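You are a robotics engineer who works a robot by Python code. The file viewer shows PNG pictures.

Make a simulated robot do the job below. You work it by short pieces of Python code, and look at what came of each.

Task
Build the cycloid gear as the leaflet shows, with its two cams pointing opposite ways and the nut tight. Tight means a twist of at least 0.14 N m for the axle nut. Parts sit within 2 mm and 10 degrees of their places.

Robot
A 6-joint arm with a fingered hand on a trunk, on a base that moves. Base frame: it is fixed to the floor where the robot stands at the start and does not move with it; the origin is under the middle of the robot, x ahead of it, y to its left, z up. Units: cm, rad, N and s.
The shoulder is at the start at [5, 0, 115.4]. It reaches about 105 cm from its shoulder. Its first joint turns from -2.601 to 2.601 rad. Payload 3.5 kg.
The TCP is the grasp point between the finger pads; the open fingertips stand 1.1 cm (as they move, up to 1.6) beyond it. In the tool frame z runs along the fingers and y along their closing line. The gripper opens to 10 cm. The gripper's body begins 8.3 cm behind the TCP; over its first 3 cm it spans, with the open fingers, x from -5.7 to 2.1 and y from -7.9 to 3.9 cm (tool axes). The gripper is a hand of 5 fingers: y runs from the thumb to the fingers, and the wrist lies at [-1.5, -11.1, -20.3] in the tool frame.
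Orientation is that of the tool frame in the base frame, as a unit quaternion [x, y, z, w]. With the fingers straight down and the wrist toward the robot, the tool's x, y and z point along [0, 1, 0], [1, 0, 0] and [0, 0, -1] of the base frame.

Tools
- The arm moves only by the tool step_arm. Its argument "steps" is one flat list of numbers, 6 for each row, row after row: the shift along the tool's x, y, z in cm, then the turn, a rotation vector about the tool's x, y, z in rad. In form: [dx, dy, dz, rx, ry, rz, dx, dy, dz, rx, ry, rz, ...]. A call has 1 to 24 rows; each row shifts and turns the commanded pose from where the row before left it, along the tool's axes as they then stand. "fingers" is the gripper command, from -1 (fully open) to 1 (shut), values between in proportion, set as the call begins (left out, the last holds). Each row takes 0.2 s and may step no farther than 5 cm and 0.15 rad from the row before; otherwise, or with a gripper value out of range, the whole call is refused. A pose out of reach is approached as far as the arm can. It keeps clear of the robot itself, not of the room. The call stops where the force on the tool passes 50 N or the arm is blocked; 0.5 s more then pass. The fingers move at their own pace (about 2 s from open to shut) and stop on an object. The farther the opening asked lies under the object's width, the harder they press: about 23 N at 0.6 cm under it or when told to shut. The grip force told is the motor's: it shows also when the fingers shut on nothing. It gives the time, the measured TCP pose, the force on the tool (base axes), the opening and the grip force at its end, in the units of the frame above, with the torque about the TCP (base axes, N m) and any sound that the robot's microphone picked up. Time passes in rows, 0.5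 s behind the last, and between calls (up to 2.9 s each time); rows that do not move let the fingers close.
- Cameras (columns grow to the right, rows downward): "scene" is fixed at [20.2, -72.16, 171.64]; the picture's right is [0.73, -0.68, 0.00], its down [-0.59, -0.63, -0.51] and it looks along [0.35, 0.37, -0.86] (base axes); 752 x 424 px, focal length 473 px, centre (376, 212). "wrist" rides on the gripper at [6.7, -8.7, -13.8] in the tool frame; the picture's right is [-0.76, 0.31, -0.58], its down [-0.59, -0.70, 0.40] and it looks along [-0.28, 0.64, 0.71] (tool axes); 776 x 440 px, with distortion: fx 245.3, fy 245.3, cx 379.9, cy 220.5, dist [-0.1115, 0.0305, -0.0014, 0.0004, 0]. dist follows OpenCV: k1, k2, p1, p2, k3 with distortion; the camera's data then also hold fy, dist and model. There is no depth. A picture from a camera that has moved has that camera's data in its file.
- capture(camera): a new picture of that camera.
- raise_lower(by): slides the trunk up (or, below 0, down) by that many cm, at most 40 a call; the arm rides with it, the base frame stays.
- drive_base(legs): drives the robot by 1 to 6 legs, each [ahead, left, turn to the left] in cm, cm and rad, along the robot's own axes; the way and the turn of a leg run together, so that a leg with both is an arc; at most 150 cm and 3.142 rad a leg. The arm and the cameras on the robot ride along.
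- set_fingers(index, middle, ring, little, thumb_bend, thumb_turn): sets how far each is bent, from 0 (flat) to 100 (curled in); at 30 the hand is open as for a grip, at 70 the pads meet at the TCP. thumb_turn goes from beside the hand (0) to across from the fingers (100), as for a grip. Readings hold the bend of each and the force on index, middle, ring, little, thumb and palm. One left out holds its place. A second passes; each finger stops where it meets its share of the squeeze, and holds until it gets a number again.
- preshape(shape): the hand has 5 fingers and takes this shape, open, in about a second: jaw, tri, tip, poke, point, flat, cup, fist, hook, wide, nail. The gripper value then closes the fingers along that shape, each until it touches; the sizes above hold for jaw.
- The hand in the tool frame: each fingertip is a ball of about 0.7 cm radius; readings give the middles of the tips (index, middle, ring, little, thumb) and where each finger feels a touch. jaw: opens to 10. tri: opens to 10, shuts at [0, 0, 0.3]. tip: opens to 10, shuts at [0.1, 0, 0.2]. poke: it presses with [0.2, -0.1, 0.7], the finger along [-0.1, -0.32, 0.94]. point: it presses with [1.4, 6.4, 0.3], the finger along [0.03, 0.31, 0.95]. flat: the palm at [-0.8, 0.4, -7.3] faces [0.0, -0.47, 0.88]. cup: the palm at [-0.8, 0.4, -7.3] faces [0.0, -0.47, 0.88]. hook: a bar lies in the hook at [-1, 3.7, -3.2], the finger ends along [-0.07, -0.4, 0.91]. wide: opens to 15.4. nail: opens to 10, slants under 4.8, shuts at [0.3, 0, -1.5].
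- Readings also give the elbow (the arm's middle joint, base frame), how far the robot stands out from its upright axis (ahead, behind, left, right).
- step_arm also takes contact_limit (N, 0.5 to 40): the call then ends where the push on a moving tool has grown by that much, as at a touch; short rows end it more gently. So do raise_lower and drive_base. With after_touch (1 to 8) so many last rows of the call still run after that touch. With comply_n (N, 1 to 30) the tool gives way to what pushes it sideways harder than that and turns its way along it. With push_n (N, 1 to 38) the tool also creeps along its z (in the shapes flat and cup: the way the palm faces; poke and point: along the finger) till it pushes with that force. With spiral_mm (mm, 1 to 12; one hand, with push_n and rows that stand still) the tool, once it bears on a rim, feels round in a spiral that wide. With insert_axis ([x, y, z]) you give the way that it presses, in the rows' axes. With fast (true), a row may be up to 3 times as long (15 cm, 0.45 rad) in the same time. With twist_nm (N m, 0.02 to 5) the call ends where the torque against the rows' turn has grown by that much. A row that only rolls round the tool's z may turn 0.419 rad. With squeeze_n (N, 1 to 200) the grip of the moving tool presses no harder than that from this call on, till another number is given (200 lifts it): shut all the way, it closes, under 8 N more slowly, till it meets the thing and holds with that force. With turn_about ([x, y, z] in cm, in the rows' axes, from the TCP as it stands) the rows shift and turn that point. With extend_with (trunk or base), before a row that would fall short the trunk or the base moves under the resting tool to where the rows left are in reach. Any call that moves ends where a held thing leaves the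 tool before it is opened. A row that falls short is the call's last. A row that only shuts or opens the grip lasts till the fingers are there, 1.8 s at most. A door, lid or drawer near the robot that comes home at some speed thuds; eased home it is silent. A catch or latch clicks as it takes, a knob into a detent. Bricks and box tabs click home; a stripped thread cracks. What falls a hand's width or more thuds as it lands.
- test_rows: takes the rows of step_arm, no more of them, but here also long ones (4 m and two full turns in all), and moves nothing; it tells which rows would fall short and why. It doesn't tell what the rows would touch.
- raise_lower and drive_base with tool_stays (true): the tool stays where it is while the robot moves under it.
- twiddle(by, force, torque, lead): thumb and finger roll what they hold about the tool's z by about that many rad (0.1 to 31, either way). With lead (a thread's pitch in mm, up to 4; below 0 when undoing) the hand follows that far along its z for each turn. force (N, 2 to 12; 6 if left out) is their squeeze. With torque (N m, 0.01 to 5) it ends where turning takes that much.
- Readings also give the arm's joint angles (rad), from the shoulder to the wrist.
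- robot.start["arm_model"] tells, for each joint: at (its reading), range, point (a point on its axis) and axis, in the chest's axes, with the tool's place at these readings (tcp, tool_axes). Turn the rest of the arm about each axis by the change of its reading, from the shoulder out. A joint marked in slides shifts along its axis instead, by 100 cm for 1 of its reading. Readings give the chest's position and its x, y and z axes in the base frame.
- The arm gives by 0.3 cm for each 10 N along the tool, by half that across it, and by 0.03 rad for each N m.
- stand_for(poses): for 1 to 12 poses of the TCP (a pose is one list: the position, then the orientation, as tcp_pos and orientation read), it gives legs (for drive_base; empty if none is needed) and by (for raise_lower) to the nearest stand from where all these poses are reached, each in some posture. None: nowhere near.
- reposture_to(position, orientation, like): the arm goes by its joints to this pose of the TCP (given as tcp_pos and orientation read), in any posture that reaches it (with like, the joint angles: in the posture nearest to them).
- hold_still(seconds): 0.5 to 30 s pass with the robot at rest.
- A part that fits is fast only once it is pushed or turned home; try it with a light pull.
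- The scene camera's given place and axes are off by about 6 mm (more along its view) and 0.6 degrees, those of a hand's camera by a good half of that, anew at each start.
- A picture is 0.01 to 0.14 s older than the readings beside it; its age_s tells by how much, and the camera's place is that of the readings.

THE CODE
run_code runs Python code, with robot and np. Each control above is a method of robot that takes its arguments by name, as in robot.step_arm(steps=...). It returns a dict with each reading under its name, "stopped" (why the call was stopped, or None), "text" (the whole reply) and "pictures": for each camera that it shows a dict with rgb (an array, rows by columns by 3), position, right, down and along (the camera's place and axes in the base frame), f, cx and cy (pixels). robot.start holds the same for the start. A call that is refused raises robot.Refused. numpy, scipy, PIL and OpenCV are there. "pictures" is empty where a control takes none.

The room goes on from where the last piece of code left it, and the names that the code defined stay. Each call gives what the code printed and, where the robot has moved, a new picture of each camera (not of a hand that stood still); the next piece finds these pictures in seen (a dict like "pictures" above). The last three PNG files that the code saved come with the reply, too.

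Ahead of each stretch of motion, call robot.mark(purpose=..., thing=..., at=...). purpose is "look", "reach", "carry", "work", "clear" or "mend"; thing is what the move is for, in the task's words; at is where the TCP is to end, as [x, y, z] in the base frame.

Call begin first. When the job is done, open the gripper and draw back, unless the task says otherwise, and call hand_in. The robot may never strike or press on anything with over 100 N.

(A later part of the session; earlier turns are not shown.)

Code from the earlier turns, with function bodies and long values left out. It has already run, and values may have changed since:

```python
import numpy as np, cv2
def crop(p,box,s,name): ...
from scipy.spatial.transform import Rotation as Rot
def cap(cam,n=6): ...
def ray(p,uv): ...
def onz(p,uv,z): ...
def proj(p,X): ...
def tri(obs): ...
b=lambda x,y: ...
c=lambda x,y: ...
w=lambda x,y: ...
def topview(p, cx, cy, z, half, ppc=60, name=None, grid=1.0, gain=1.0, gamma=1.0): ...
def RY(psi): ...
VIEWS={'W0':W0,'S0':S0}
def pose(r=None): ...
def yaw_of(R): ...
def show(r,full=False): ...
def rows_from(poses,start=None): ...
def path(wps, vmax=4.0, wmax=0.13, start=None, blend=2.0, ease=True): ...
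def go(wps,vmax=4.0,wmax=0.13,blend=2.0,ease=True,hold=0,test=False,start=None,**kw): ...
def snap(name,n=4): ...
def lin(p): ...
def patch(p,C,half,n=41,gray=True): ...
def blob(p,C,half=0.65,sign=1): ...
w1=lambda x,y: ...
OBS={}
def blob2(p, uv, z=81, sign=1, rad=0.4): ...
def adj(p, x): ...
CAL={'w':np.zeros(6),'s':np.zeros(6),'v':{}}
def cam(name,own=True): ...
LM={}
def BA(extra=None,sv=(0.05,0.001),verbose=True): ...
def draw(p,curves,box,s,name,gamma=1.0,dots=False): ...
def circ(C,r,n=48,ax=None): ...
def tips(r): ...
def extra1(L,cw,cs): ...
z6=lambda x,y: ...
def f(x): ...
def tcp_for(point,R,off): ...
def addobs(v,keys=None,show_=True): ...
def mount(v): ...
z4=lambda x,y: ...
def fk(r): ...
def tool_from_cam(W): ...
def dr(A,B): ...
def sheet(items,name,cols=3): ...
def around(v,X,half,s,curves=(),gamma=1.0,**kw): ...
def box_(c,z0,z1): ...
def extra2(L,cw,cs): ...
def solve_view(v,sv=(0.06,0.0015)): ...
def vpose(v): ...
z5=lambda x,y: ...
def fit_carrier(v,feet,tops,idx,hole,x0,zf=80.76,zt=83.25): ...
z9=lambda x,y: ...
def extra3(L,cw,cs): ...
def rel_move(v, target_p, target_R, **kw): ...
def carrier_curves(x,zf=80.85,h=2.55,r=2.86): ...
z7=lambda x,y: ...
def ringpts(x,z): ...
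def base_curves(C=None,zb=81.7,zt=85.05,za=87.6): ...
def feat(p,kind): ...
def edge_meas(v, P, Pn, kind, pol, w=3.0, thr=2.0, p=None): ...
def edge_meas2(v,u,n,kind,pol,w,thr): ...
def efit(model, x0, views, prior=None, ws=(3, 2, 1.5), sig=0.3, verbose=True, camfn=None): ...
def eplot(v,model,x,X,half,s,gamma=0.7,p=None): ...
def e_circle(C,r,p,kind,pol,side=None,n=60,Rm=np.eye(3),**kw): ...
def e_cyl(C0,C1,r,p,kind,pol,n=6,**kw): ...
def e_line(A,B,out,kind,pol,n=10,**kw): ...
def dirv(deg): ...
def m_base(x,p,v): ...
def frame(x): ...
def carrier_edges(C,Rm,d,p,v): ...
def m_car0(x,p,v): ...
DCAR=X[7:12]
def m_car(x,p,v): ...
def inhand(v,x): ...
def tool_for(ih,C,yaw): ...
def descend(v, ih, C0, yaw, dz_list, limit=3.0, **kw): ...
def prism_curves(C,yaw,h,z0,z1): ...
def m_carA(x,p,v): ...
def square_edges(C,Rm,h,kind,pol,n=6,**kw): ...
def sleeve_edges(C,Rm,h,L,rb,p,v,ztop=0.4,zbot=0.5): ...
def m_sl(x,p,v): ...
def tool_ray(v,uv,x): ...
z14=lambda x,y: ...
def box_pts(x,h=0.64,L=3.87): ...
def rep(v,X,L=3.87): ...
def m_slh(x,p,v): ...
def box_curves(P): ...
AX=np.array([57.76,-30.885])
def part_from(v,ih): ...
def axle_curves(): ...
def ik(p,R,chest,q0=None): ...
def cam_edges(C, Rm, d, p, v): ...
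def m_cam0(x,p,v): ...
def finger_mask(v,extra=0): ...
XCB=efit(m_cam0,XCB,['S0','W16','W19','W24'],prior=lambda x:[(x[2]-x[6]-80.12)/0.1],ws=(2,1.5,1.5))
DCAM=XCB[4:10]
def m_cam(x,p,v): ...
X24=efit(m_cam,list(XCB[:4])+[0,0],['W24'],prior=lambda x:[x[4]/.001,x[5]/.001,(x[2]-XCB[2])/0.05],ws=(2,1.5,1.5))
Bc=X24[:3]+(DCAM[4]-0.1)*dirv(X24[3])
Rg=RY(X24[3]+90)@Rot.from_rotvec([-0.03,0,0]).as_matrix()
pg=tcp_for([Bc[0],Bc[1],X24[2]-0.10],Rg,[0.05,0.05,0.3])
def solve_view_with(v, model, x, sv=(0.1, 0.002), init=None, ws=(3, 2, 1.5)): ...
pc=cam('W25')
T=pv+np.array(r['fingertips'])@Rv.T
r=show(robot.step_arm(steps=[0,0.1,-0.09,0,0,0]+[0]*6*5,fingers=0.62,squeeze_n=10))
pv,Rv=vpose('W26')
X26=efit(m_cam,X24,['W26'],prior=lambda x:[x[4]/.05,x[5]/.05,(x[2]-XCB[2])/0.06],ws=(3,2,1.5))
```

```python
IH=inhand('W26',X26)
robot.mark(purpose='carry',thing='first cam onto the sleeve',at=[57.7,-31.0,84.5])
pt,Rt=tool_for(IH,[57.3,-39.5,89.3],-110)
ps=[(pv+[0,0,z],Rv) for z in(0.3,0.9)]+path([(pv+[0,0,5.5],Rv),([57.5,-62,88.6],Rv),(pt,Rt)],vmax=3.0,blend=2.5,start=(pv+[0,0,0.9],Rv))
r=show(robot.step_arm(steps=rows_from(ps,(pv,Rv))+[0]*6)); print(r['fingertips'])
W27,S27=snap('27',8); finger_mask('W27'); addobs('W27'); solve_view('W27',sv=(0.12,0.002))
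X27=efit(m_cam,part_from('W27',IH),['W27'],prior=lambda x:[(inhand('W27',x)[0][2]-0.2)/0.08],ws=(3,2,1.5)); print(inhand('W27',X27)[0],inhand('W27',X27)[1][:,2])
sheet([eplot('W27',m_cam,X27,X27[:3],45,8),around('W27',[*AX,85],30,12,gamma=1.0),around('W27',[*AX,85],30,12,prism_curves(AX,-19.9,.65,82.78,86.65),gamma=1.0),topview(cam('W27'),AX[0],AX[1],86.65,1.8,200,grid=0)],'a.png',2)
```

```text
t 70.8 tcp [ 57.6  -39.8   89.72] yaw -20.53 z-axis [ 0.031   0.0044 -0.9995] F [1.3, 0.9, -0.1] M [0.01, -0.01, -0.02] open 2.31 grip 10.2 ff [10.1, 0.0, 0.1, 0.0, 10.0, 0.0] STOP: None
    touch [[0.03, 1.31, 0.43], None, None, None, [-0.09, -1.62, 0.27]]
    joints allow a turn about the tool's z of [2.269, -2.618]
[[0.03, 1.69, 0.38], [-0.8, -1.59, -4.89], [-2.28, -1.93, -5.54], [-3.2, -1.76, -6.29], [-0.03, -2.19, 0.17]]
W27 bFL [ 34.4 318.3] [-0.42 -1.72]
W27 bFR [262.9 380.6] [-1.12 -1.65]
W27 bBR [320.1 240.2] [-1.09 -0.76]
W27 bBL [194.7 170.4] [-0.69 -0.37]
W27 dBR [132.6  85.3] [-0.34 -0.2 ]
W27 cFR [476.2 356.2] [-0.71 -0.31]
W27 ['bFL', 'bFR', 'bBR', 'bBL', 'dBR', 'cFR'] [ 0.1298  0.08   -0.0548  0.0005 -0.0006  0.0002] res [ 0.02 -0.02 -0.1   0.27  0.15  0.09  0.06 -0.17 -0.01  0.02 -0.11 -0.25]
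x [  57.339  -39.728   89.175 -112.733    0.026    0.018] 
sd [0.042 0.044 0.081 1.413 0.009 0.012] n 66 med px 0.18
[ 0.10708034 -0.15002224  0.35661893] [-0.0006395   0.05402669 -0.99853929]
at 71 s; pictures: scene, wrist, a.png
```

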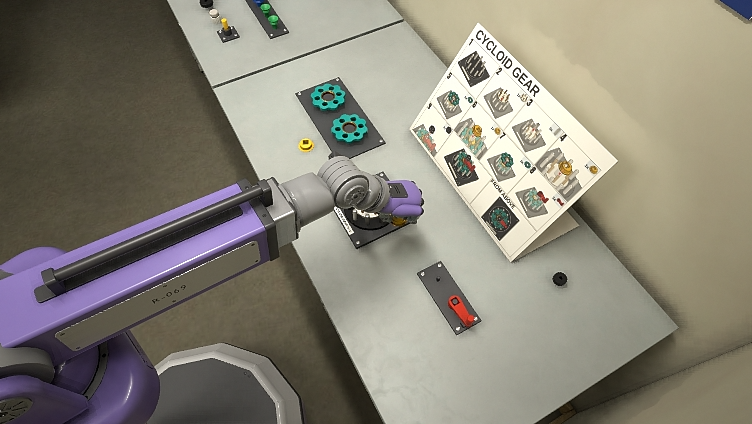

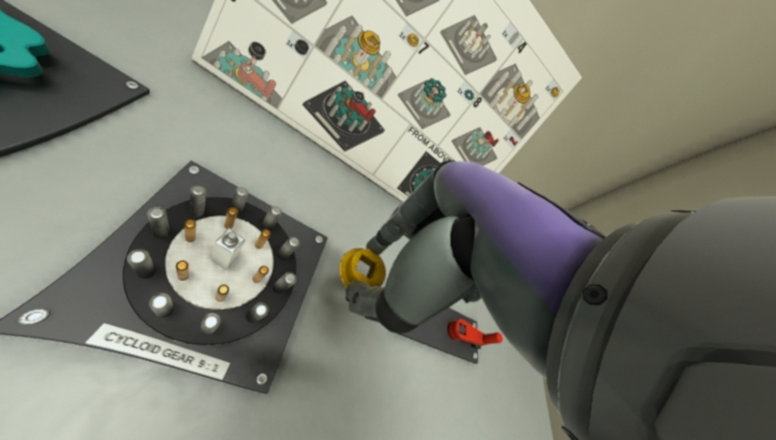

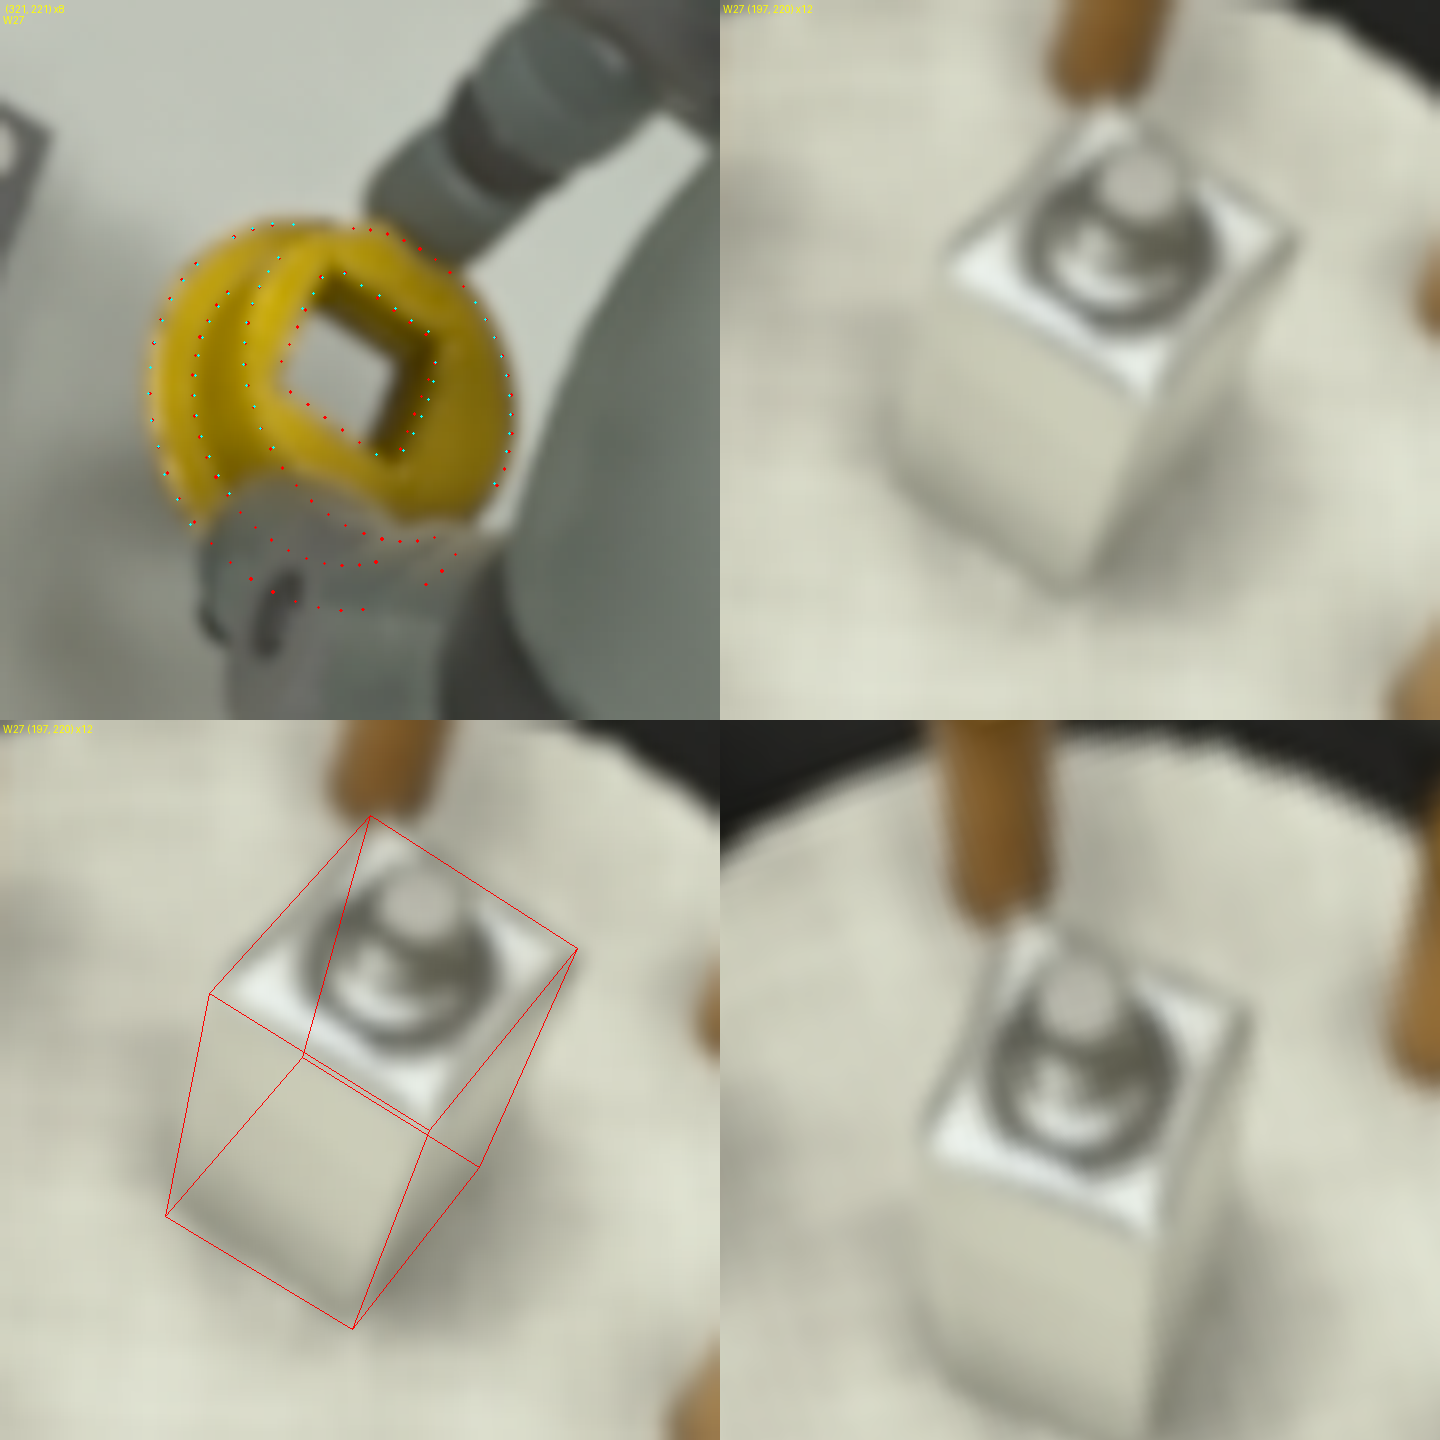

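```python
IH=inhand('W27',X27); YC=-111.0; pv,Rv=vpose('W27')
pt,Rt=tool_for(IH,np.r_[AX,88.0],YC); print(pt,yaw_of(Rt))
r=go([(pt+[0,0,1.3],Rt),(pt,Rt)],start=(pv,Rv),vmax=1.6,blend=0.6,hold=2); print(r['fingertips'])
W28,S28=snap('28',8); finger_mask('W28'); addobs('W28'); solve_view('W28',sv=(0.12,0.002))
def camprior(v,ih,sz=0.04):
    def f(x):
        q=inhand(v,x); return np.r_[(q[0]-ih[0])/[0.15,0.08,sz],(q[1][:,2]-ih[1][:,2])[:2]/0.03]
    return f
X28=efit(m_cam,part_from('W28',IH),['W28'],prior=camprior('W28',IH),ws=(2,1.5)); print(inhand('W28',X28)[0],inhand('W28',X28)[1][:,2],part_from('W28',IH))
sheet([eplot('W28',m_cam,X28,X28[:3],45,8),around('W28',X28[:3],45,8,prism_curves(AX,-21,.65,82.78,86.65),gamma=.8)],'a.png',2)
```

```text
[ 57.84927184 -31.02813142  88.3642717 ] -18.744750535186956
t 73.4 tcp [ 57.98 -31.07  88.23] yaw -18.96 z-axis [ 0.0455 -0.0191 -0.9988] F [-0.5, -0.5, 0.0] M [0.01, 0.03, -0.03] open 2.82 grip 10.5 ff [8.9, 0.0, 0.0, 0.0, 8.7, 0.0] STOP: None
    mean force [-0.23, 0.37, -0.1]
    touch [[-0.1, 1.5, 0.28], None, None, None, [0.04, -1.43, 0.24]]
    joints allow a turn about the tool's z of [2.269, -2.967]
[[-0.03, 1.99, 0.44], [-0.8, -1.59, -4.89], [-2.28, -1.93, -5.54], [-3.2, -1.76, -6.29], [0.24, -2.04, 0.25]]
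W28 bFL [208.8 333.7] [ 1.99 -2.32]
W28 bFR [364.4 389.9] [ 0.3  -2.15]
W28 bBL [290.3 200.1] [ 0.72 -0.45]
W28 dFR [146.6 191.3] [ 2.85 -0.63]
W28 dBR [232.9 120.7] [1.39 0.12]
W28 cFL [458.  339.1] [-0.1  -0.87]
W28 ['bFL', 'bFR', 'bBL', 'dFR', 'dBR', 'cFL'] [ 0.0071  0.0762 -0.1859  0.0005 -0.0013 -0.0003] res [ 0.01  0.05 -0.03  0.09  0.23 -0.05 -0.12  0.01  0.02  0.03 -0.09 -0.16]
x [  57.941  -30.953   88.019 -112.53    -0.003   -0.02 ] 
sd [0.025 0.025 0.042 1.5   0.008 0.013] n 70 med px 0.19
[0.1291661  0.09059319 0.32840132] [-0.00464964  0.03153867 -0.99949172] [  57.70824924  -30.89714709   87.97868214 -111.1085017     0.00008845    0.00288826]
at 73 s; pictures: scene, wrist, a.png
```

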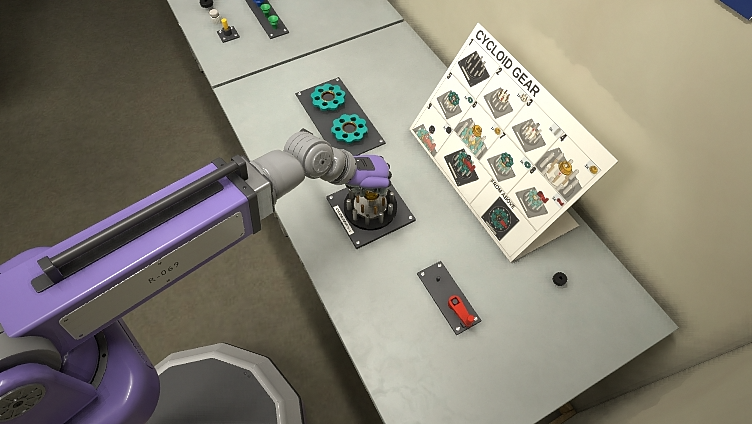

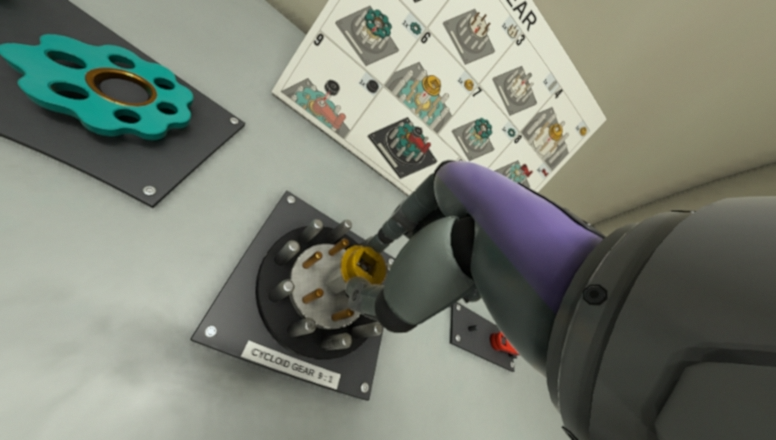

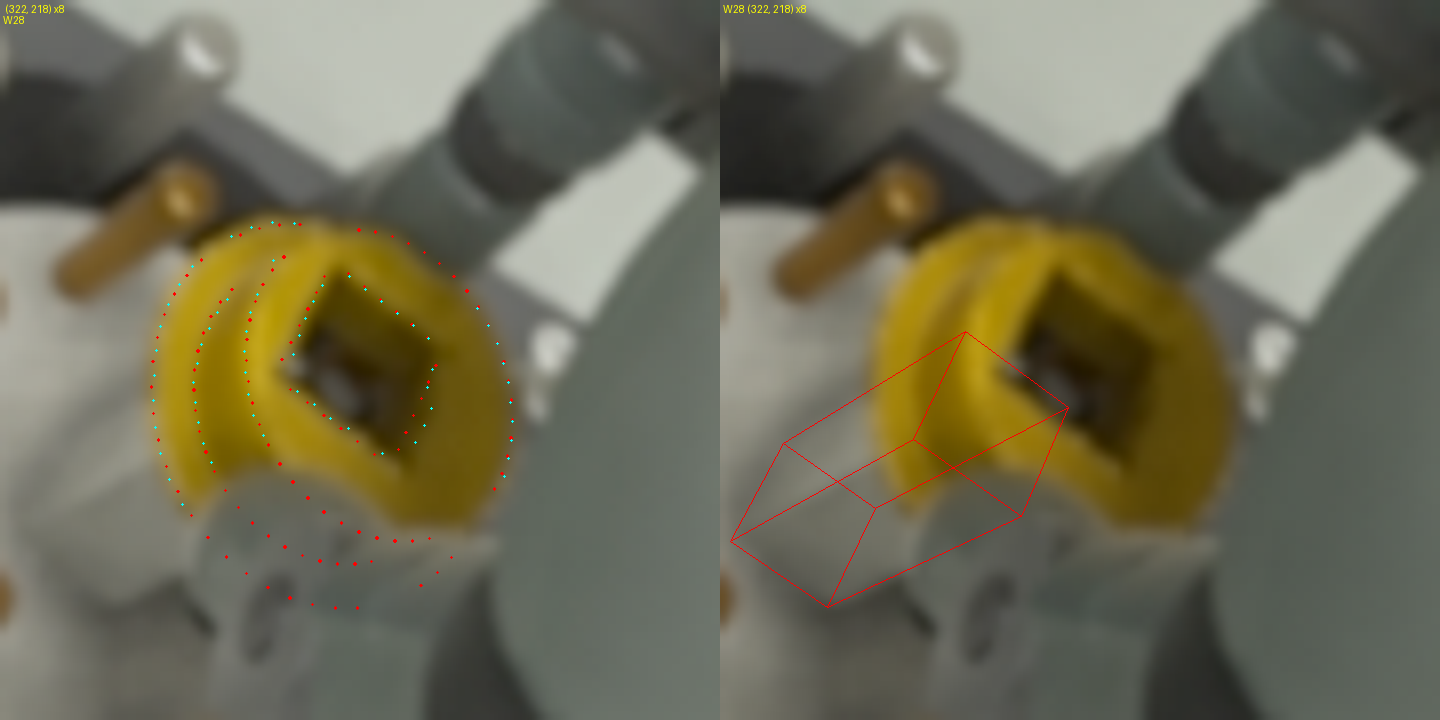

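```python
ih0=(np.array([0.15,0.04,0.28]),inhand('W28',X28)[1])
X28=efit(m_cam,X28,['W28'],prior=camprior('W28',ih0,0.03),ws=(1.5,1.5)); IH=inhand('W28',X28); print(IH[0])
Xu=X28.copy(); Xu[3]=-112.0; IH=inhand('W28',Xu)
r=descend('W28',IH,np.r_[AX,88.0],YC,[0,0.1]+[0.15]*6+[0.3]*8+[0.2],limit=2.5); print(r['fingertips'])
W29,S29=snap('29',6); finger_mask('W29'); addobs('W29',show_=False); solve_view('W29',sv=(0.12,0.002))
X29=efit(m_cam,part_from('W29',IH),['W29'],prior=camprior('W29',IH),ws=(3,2,1.5)); print(inhand('W29',X29)[0],inhand('W29',X29)[1][:,2])
sheet([eplot('W29',m_cam,X29,X29[:3],60,6),around('W29',X29[:3],60,6,prism_curves(AX,-21,.65,82.78,86.65),gamma=.8)],'a.png',2)
```

```text
x [  57.916  -30.928   88.067 -112.145    0.003   -0.019] 
sd [0.018 0.016 0.026 1.503 0.009 0.013] n 72 med px 0.21
[0.14504459 0.06025811 0.27910334]
t 77.2 tcp [ 57.82 -31.02  84.79] yaw -17.80 z-axis [ 0.0305 -0.0248 -0.9992] F [0.5, 0.3, 0.2] M [-0.01, 0.01, 0.02] open 2.69 grip 9.8 ff [8.8, 0.0, 0.0, 0.0, 8.6, 0.1] STOP: None
    touch [[-0.1, 1.47, 0.36], None, None, None, [0.0, -1.36, 0.22]]
    joints allow a turn about the tool's z of [2.443, -3.142]
[[-0.03, 1.99, 0.44], [-0.8, -1.59, -4.89], [-2.28, -1.93, -5.54], [-3.2, -1.76, -6.29], [0.18, -2.06, 0.19]]
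W29 ['bFL', 'bFR', 'bBL', 'dFR', 'dBR', 'cFL'] [ 0.0057  0.1162  0.0076  0.0016 -0.002  -0.001 ] res [ 0.05 -0.01 -0.04  0.19  0.27 -0.06 -0.11  0.06 -0.02  0.03 -0.17 -0.31]
x [  57.745  -30.988   84.406 -109.953   -0.029    0.002] 
sd [0.021 0.021 0.038 1.807 0.012 0.011] n 47 med px 0.10
[0.10365085 0.07654775 0.28488163] [ 0.01359313  0.02860251 -0.99949844]
at 77 s; pictures: scene, wrist, a.png
```

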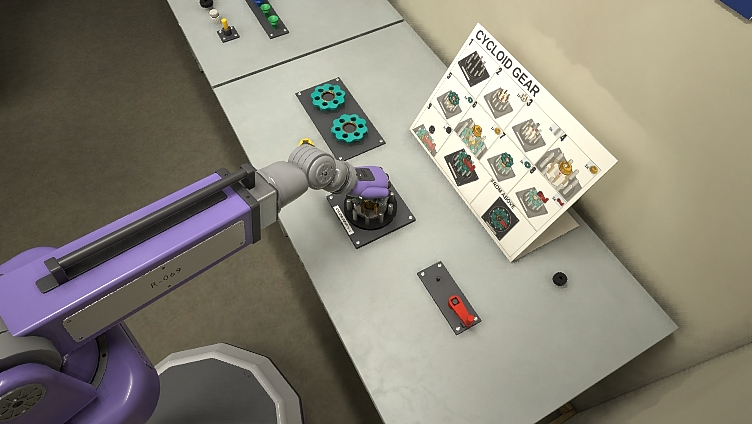

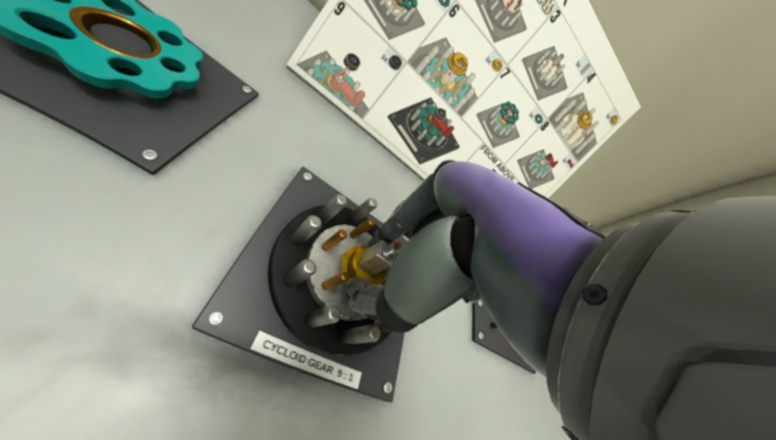

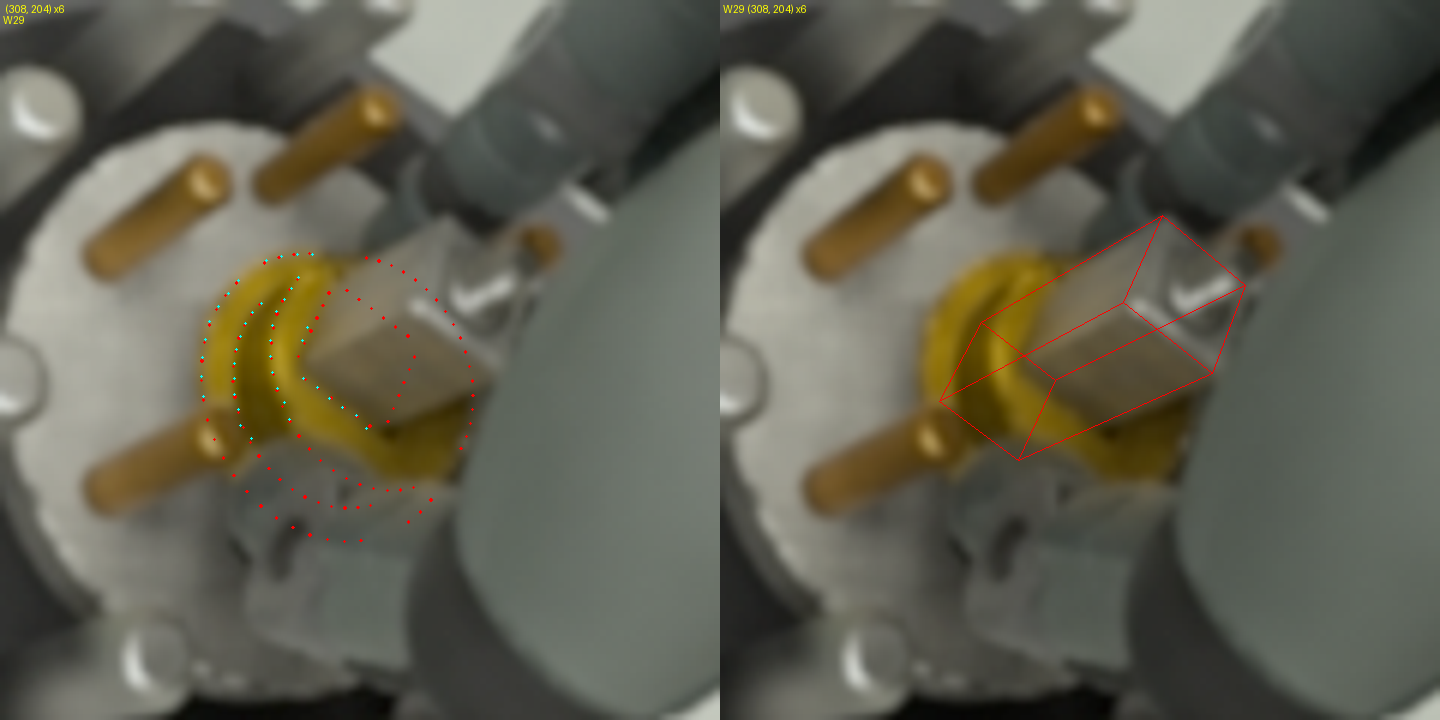

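```python
def m_carP(x,p,v):
    E=carrier_edges(*frame([AX[0],AX[1],82.78,x[0],0,0]),DCAR,p,v); out=[]
    for e in E[2:]:
        u=np.atleast_2d(proj(p,e['P'])); uc=proj(p,[AX[0],AX[1],84]); pv,Rv=vpose(v) if v[0]=='W' else (None,None)
        if v[0]=='W':
            q=(e['P']-np.r_[AX,83])@Rv; e['keep']=e.get('keep',True)&(q[:,0]>0.5)&((e['P'][:,2]<84.3)|(q[:,1]>-1))
        out.append(e)
    return out
def car_angle(v,a0): return efit(m_carP,[a0],[v],ws=(3,2,1.5))[0]
print(car_angle('W29',-49.8))
def turn_about_axle(v,deg,n,dz=0,extra=0,**kw):
    pv,Rv=vpose(v); c=np.r_[AX,0]; ps=[]
    for t in np.arange(1,n+1)/n:
        M=Rot.from_euler('z',deg*t,degrees=True).as_matrix(); ps.append((c+M@(pv-c)+[0,0,dz*t],M@Rv))
    return show(robot.step_arm(steps=rows_from(ps,(pv,Rv))+[0]*6*extra,**kw))
robot.mark(purpose='mend',thing='output plate, turned back to its angle',at=[57.8,-31.0,84.7])
r=turn_about_axle('W29',9.0,6,contact_limit=3); print(r['fingertips'])
W30,S30=snap('30',6); finger_mask('W30'); addobs('W30',show_=False); solve_view('W30',sv=(0.12,0.002))
a30=car_angle('W30',-48); print(yaw_of(vpose('W30')[1]))
eplot('W30',m_carP,[a30],[*AX,84],60,8).save('a.png')
```

```text
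x [-49.741] 
sd [0.182] n 53 med px 0.50
-49.74141142441487
t 78.8 tcp [ 57.98 -31.07  84.7 ] yaw -8.83 z-axis [ 0.0323 -0.0224 -0.9992] F [0.8, 0.1, 0.9] M [-0.01, -0.02, -0.01] open 2.31 grip 9.9 ff [10.5, 0.0, 0.0, 0.1, 9.8, 0.0] STOP: None
    touch [[-0.08, 1.4, 0.4], None, None, None, [-0.1, -1.58, 0.24]]
    joints allow a turn about the tool's z of [2.618, -2.967]
[[0.04, 1.75, 0.45], [-0.8, -1.59, -4.89], [-2.28, -1.93, -5.54], [-3.2, -1.76, -6.29], [0.18, -2.0, 0.23]]
W30 ['bFL', 'bFR', 'bBL', 'dFR', 'dBR', 'cFL', 'cBL'] [-0.0115  0.1552 -0.0045  0.0008 -0.0003 -0.0001] res [ 0.02  0.04 -0.17  0.17  0.23 -0.05 -0.09  0.01  0.09  0.06  0.   -0.22 -0.03 -0.09]
x [-44.504] 
sd [0.171] n 53 med px 0.66
-8.789035967021986
at 79 s; pictures: scene, wrist, a.png
```

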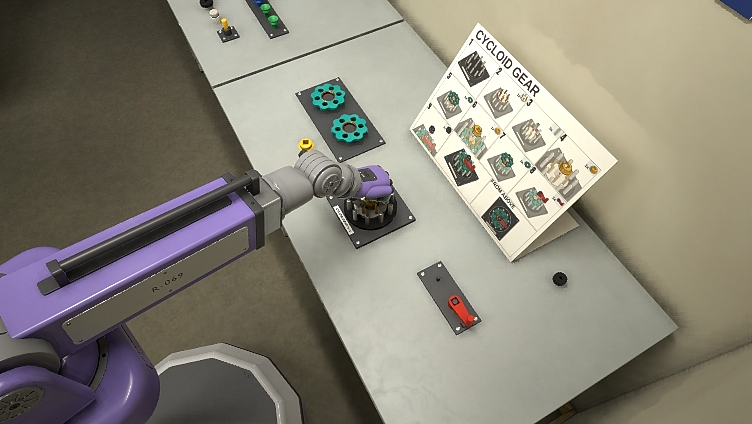

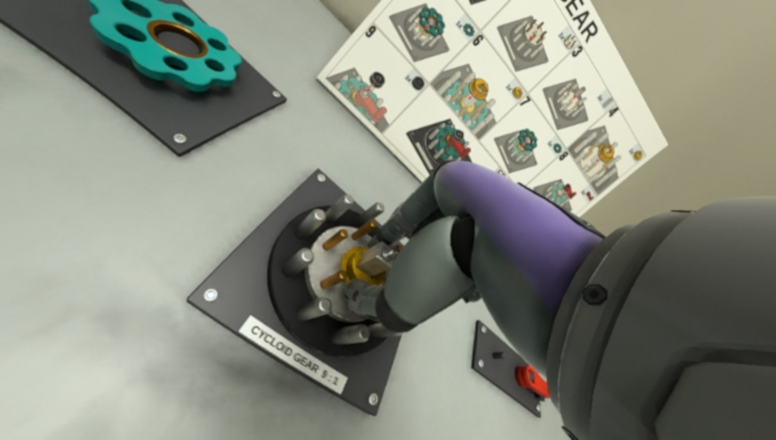

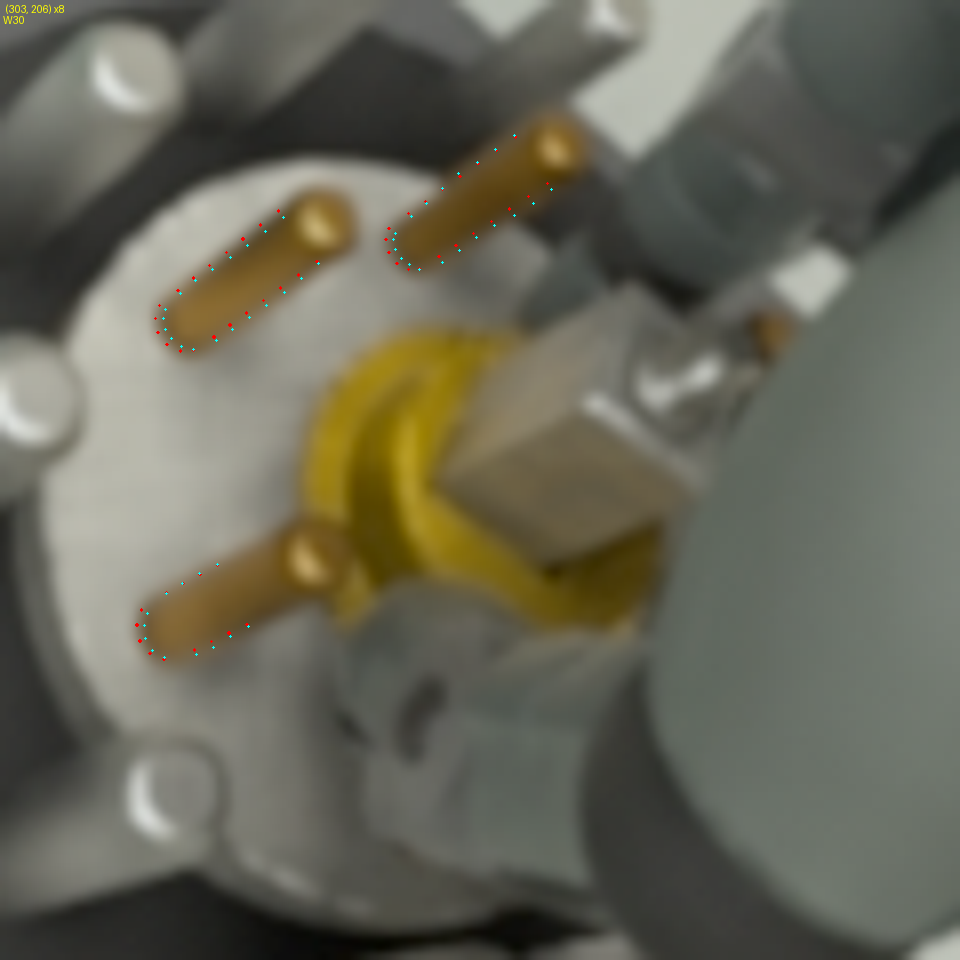

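```python
robot.mark(purpose='carry',thing='first cam onto its seat',at=[57.8,-31.0,84.1])
r=turn_about_axle('W30',-1.5,5,dz=-0.65,contact_limit=2.0); print(r['fingertips'])
W31,S31=snap('31',6); finger_mask('W31'); addobs('W31',show_=False); solve_view('W31',sv=(0.12,0.002))
a31=car_angle('W31',-44); print(vpose('W31')[0],yaw_of(vpose('W31')[1]))
X31=efit(m_cam,part_from('W31',IH),['W31'],prior=camprior('W31',IH),ws=(3,2,1.5))
eplot('W31',m_cam,X31,[*AX,84],60,8).save('a.png')
```

```text
t 80.7 tcp [ 57.93 -31.06  84.14] yaw -10.38 z-axis [ 0.0366 -0.0189 -0.9991] F [0.6, -0.4, -0.2] M [-0.01, -0.02, 0.01] open 2.3 grip 10.1 ff [10.7, 0.1, 0.1, 0.0, 9.4, 0.0] STOP: stopped in row 5: the force on the tool changed by as much as was asked; the commanded pose now lies on the row's line, as far along as the tool got
    touch [[-0.07, 1.35, 0.47], None, None, None, [-0.11, -1.56, 0.32]]
    joints allow a turn about the tool's z of [2.618, -2.967]
    stopped in row 5 the force on the tool changed by as much as was asked; the commanded pose now lies on the row's line, as far along as the tool got
[[0.04, 1.75, 0.45], [-0.8, -1.59, -4.89], [-2.28, -1.93, -5.54], [-3.2, -1.76, -6.29], [-0.07, -1.98, 0.3]]
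W31 ['bFL', 'bFR', 'bBL', 'dFR', 'dBR'] [-0.1393  0.1212 -0.0417 -0.0003 -0.0004  0.0012] res [ 0.08  0.01 -0.18  0.03  0.22 -0.08 -0.14 -0.01  0.01  0.08]
x [-44.322] 
sd [0.165] n 52 med px 0.74
[ 57.73114806 -31.02966036  84.14272776] -10.366607132252156
x [ 57.731 -30.955  83.858 -99.879  -0.064  -0.011] 
sd [0.024 0.02  0.039 1.862 0.013 0.012] n 41 med px 0.07
at 81 s; pictures: scene, wrist, a.png
```

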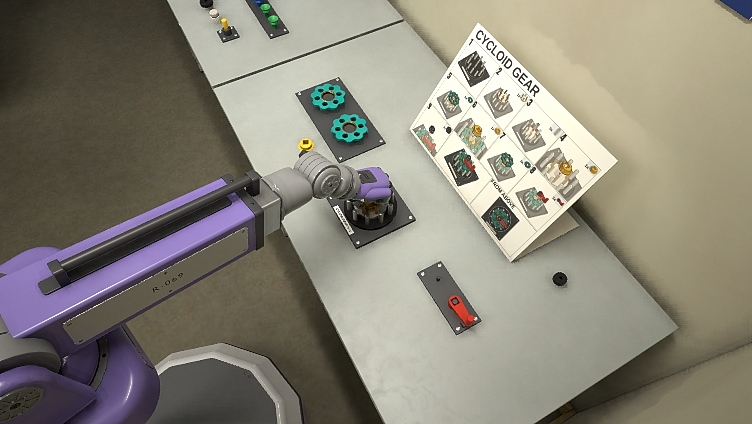

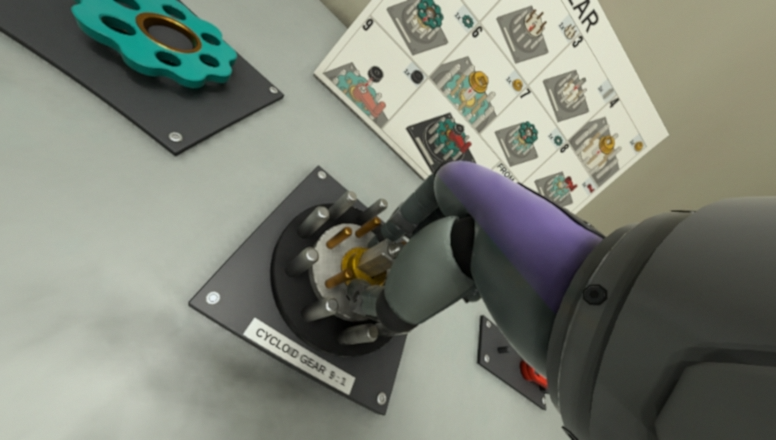

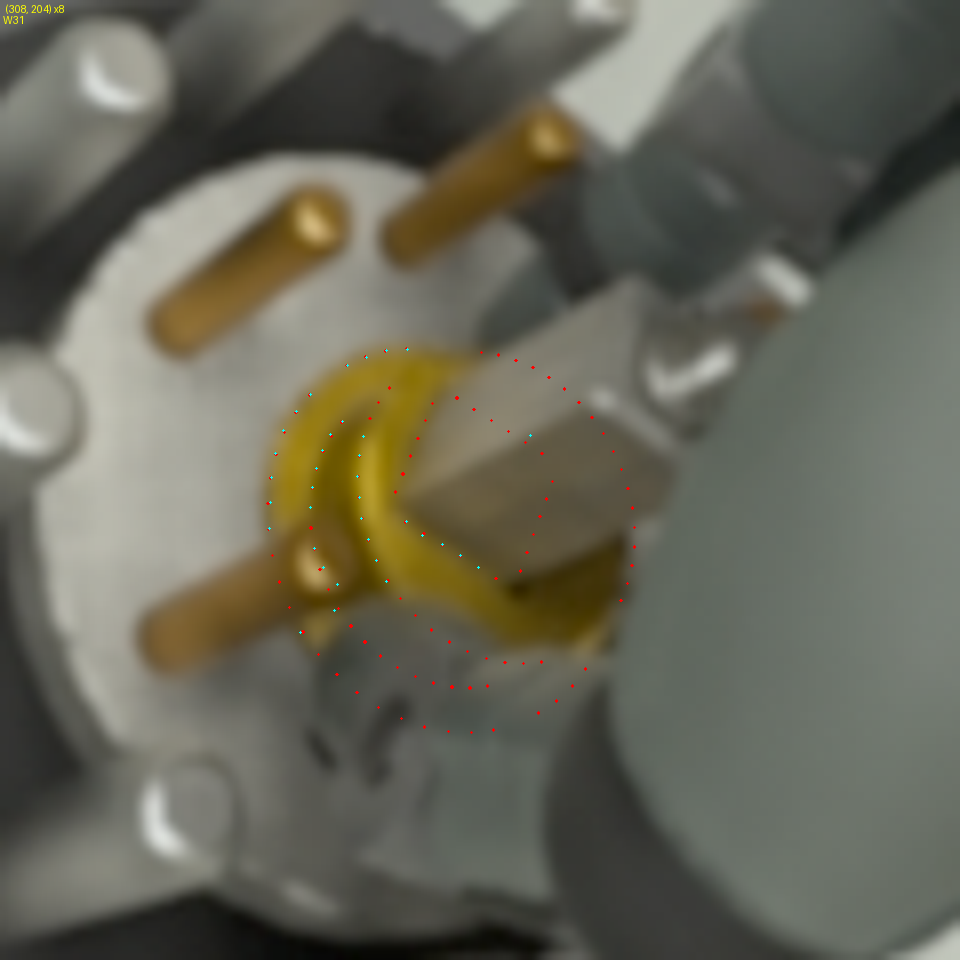

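```python
def cyc(R,r,e,n=216):
    def f(t):
        N=10; ps=np.arctan2(np.sin((1-N)*t),R/(e*N)-np.cos((1-N)*t))
        return np.c_[R*np.cos(t)-r*np.cos(t+ps)-e*np.cos(N*t),R*np.sin(t)-r*np.sin(t+ps)-e*np.sin(N*t),0*t]
    tt=np.linspace(0,2*np.pi,4001); P=f(tt); s=np.r_[0,np.cumsum(np.linalg.norm(np.diff(P,axis=0),axis=1))]
    t=np.interp(np.arange(n)/n*s[-1],s,tt); P=f(t); T=f(t+1e-4)-P; T/=np.linalg.norm(T,axis=1,keepdims=True)
    return P,T,np.c_[T[:,1],-T[:,0],0*t]
def disc_edges(C,Rm,d,p,v):
    R_,r_,e,th,rp,rh,rb=d; up=Rm[:,2]; P,T,N=cyc(R_,r_,e,162); P=C+P@Rm.T; T=T@Rm.T; N=N@Rm.T
    vw=p['position']-P; vw/=np.linalg.norm(vw,axis=1,keepdims=True); fc=(vw*N).sum(1)
    E=[dict(P=P,T=P+.01*T,O=P+.01*N,kind='teal',pol=-1,thr=8,keep=fc<0.03),dict(P=P,T=P+.01*T,O=P+.01*N,kind='gray',pol=-1,thr=6,keep=fc>0.25)]
    Pb=P-th*up; rad=(P-C)/np.linalg.norm(P-C,axis=1,keepdims=True)
    E.append(dict(P=Pb,T=Pb+.01*T,O=Pb+.01*N,kind='teal',pol=-1,thr=4,keep=(fc>0.3)&((vw*rad).sum(1)>0.3),w=0.5))
    for k in range(6): E.append(e_circle(C+rp*(Rm@dirv(60*k)),rh,p,'teal',1,None,n=14,Rm=Rm,thr=8))
    E.append(e_circle(C,rb,p,'teal',1,None,n=30,Rm=Rm,thr=8,w=0.5))
    return E
def m_disc0(x,p,v):
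    E=disc_edges(*frame([x[0],x[1],x[2],x[3],0,0]),[4.8,x[4],x[5],x[6],x[7],x[8],x[9]],p,v)
    if v[0]=='S': E+=disc_edges(*frame([x[10],x[11],x[2],x[12],0,0]),[4.8,x[4],x[5],x[6],x[7],x[8],x[9]],p,v)
    return E
XD=efit(m_disc0,[69.0,-10.5,82.2,88,0.53,0.3,0.8,2.86,0.6,1.8,71.85,1.25,-88],['S0','W20','W21','W22','W28','W29','W30','W13'],ws=(5,4,3,2,1.5))
sheet([eplot('W22',m_disc0,XD,XD[:3],100,3.6),eplot('W30',m_disc0,XD,XD[:3]+[0,0,-1],100,3.6),eplot('S0',m_disc0,XD,[70.5,-4.5,82],45,8),around('W1',[68,-12,81],40,9,gamma=.6)],'a.png',2)
```

```text
x [ 68.719 -10.899  82.614  88.433   0.552   0.288   0.662   2.851   0.675   1.874  71.612   0.837 -86.711] 
sd [0.005 0.003 0.006 0.024 0.001 0.001 0.005 0.002 0.002 0.004 0.011 0.012 0.231] n 2313 med px 0.16
at 81 s; pictures: a.png
```

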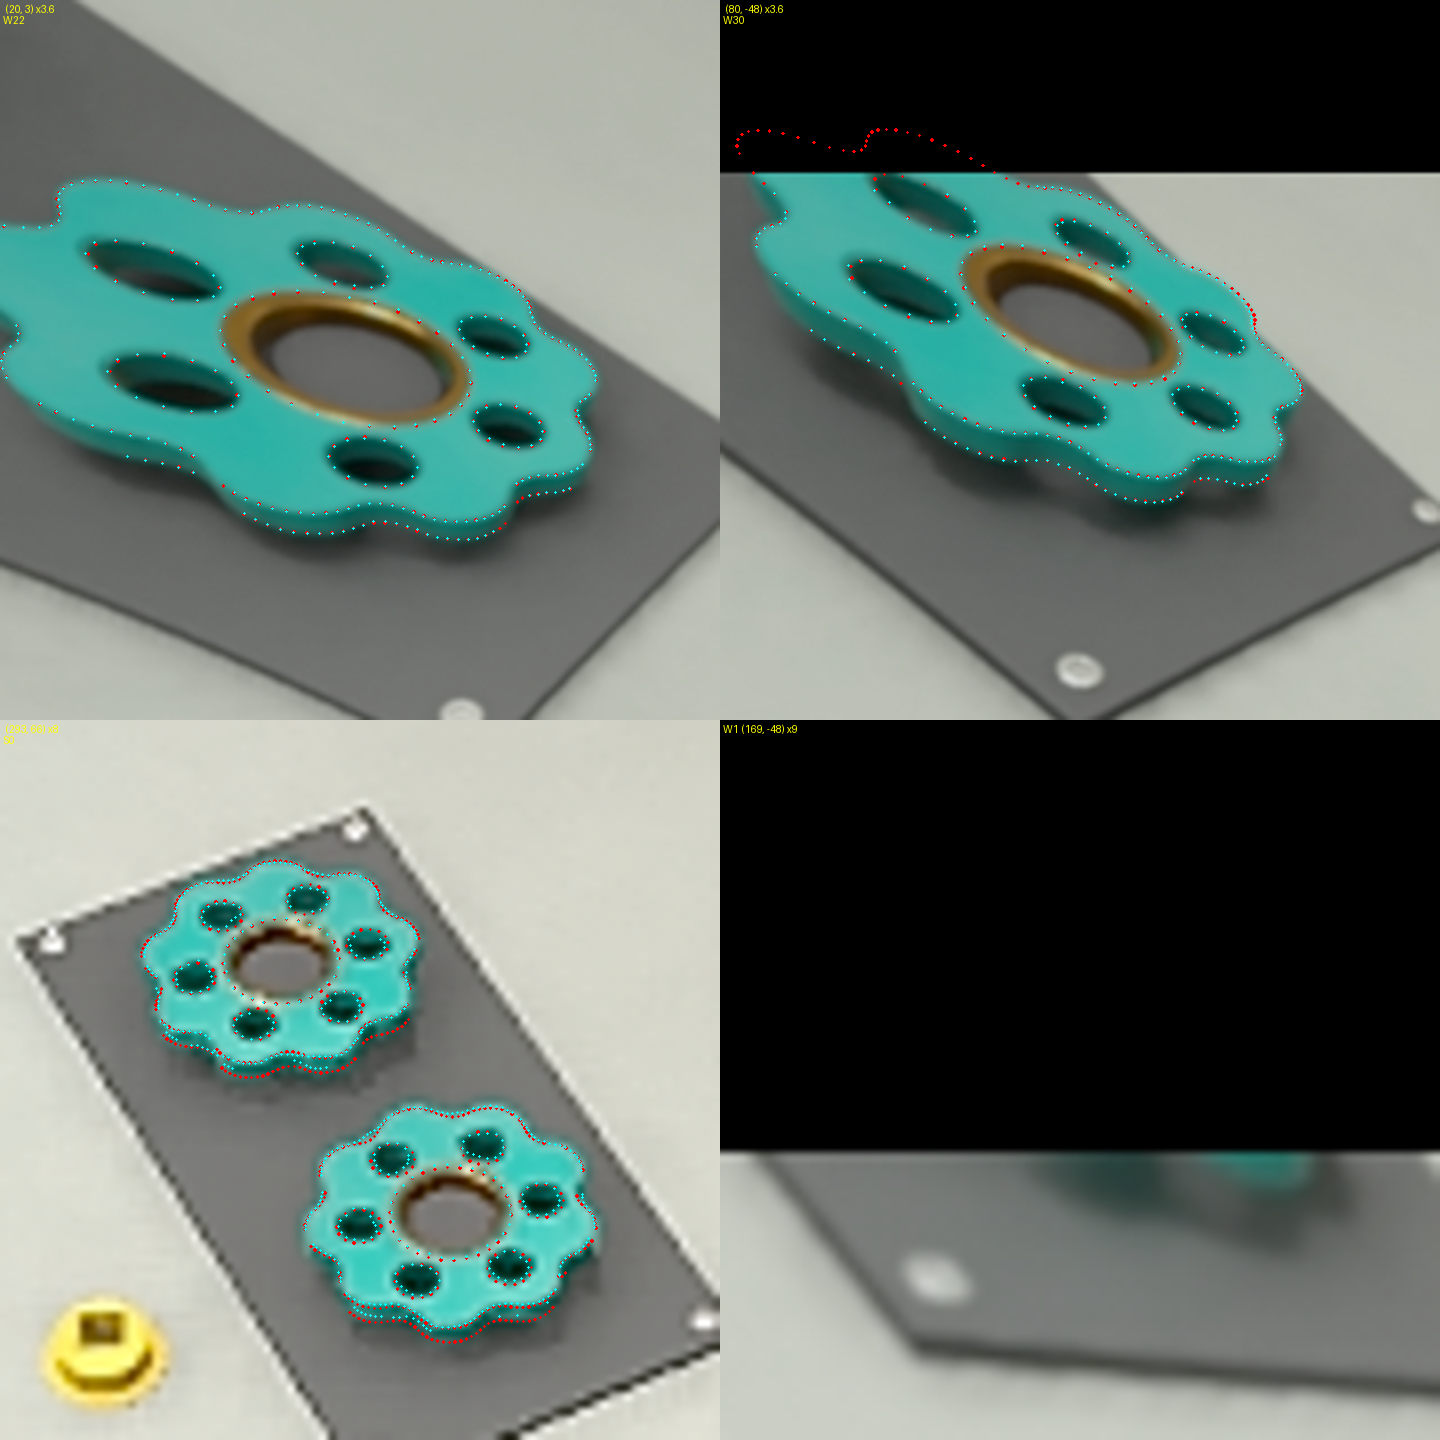

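```python
DD=[4.8]+list(XD[4:10]); DD[3]=0.7
def m_disc(x,p,v): return disc_edges(*frame(x),DD,p,v)
pv,Rv=vpose('W31')
robot.mark(purpose='clear',thing='first cam',at=[57.7,-31.0,89.5])
ps=[(pv,Rv)]+[(pv+[0,0,z],Rv) for z in(0.3,1.0,2.0,3.2,4.4,5.2)]
r=show(robot.step_arm(steps=rows_from(ps,(pv,Rv)),fingers=0.32)); print(r['fingertips'])
W32,S32=snap('32',6); finger_mask('W32'); addobs('W32',show_=False); solve_view('W32',sv=(0.12,0.002))
a32=car_angle('W32',-44)
X32=efit(lambda x,p,v:m_cam([x[0],x[1],x[2],x[3],0,0],p,v),[*AX,83.8,-102],['W32'],ws=(3,2,1.5))
sheet([eplot('W32',m_cam,list(X32)+[0,0],[*AX,84],45,8),around('W32',[*AX,84],45,8,prism_curves(AX,X32[3],.65,83.8,86.65),gamma=.8)],'a.png',2)
```

```text
t 83.4 tcp [ 57.76 -30.99  89.36] yaw -10.38 z-axis [ 0.0366 -0.0189 -0.9991] F [0.2, 0.3, -0.2] M [-0.02, 0.03, 0.01] open 3.44 grip 0.1 ff [0.1, 0.0, 0.1, 0.1, 0.1, 0.1] STOP: None
    joints allow a turn about the tool's z of [2.269, -2.618]
[[-0.01, 2.43, 0.45], [-0.97, -1.16, -3.44], [-2.38, -1.73, -4.09], [-3.24, -1.6, -4.98], [0.03, -2.42, 0.3]]
W32 ['bFL', 'bFR', 'bBL', 'dFR', 'dBR', 'cFL', 'cBL'] [ 0.0459  0.0278 -0.1097  0.0017 -0.0019  0.    ] res [ 0.06  0.09  0.01  0.2   0.1  -0.05 -0.06 -0.07  0.03 -0.01 -0.18 -0.2   0.01 -0.04]
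x [-43.203] 
sd [0.22] n 53 med px 0.63
x [  57.833  -31.051   83.463 -104.021] 
sd [0.034 0.032 0.089 1.457] n 76 med px 0.11
at 83 s; pictures: scene, wrist, a.png
```

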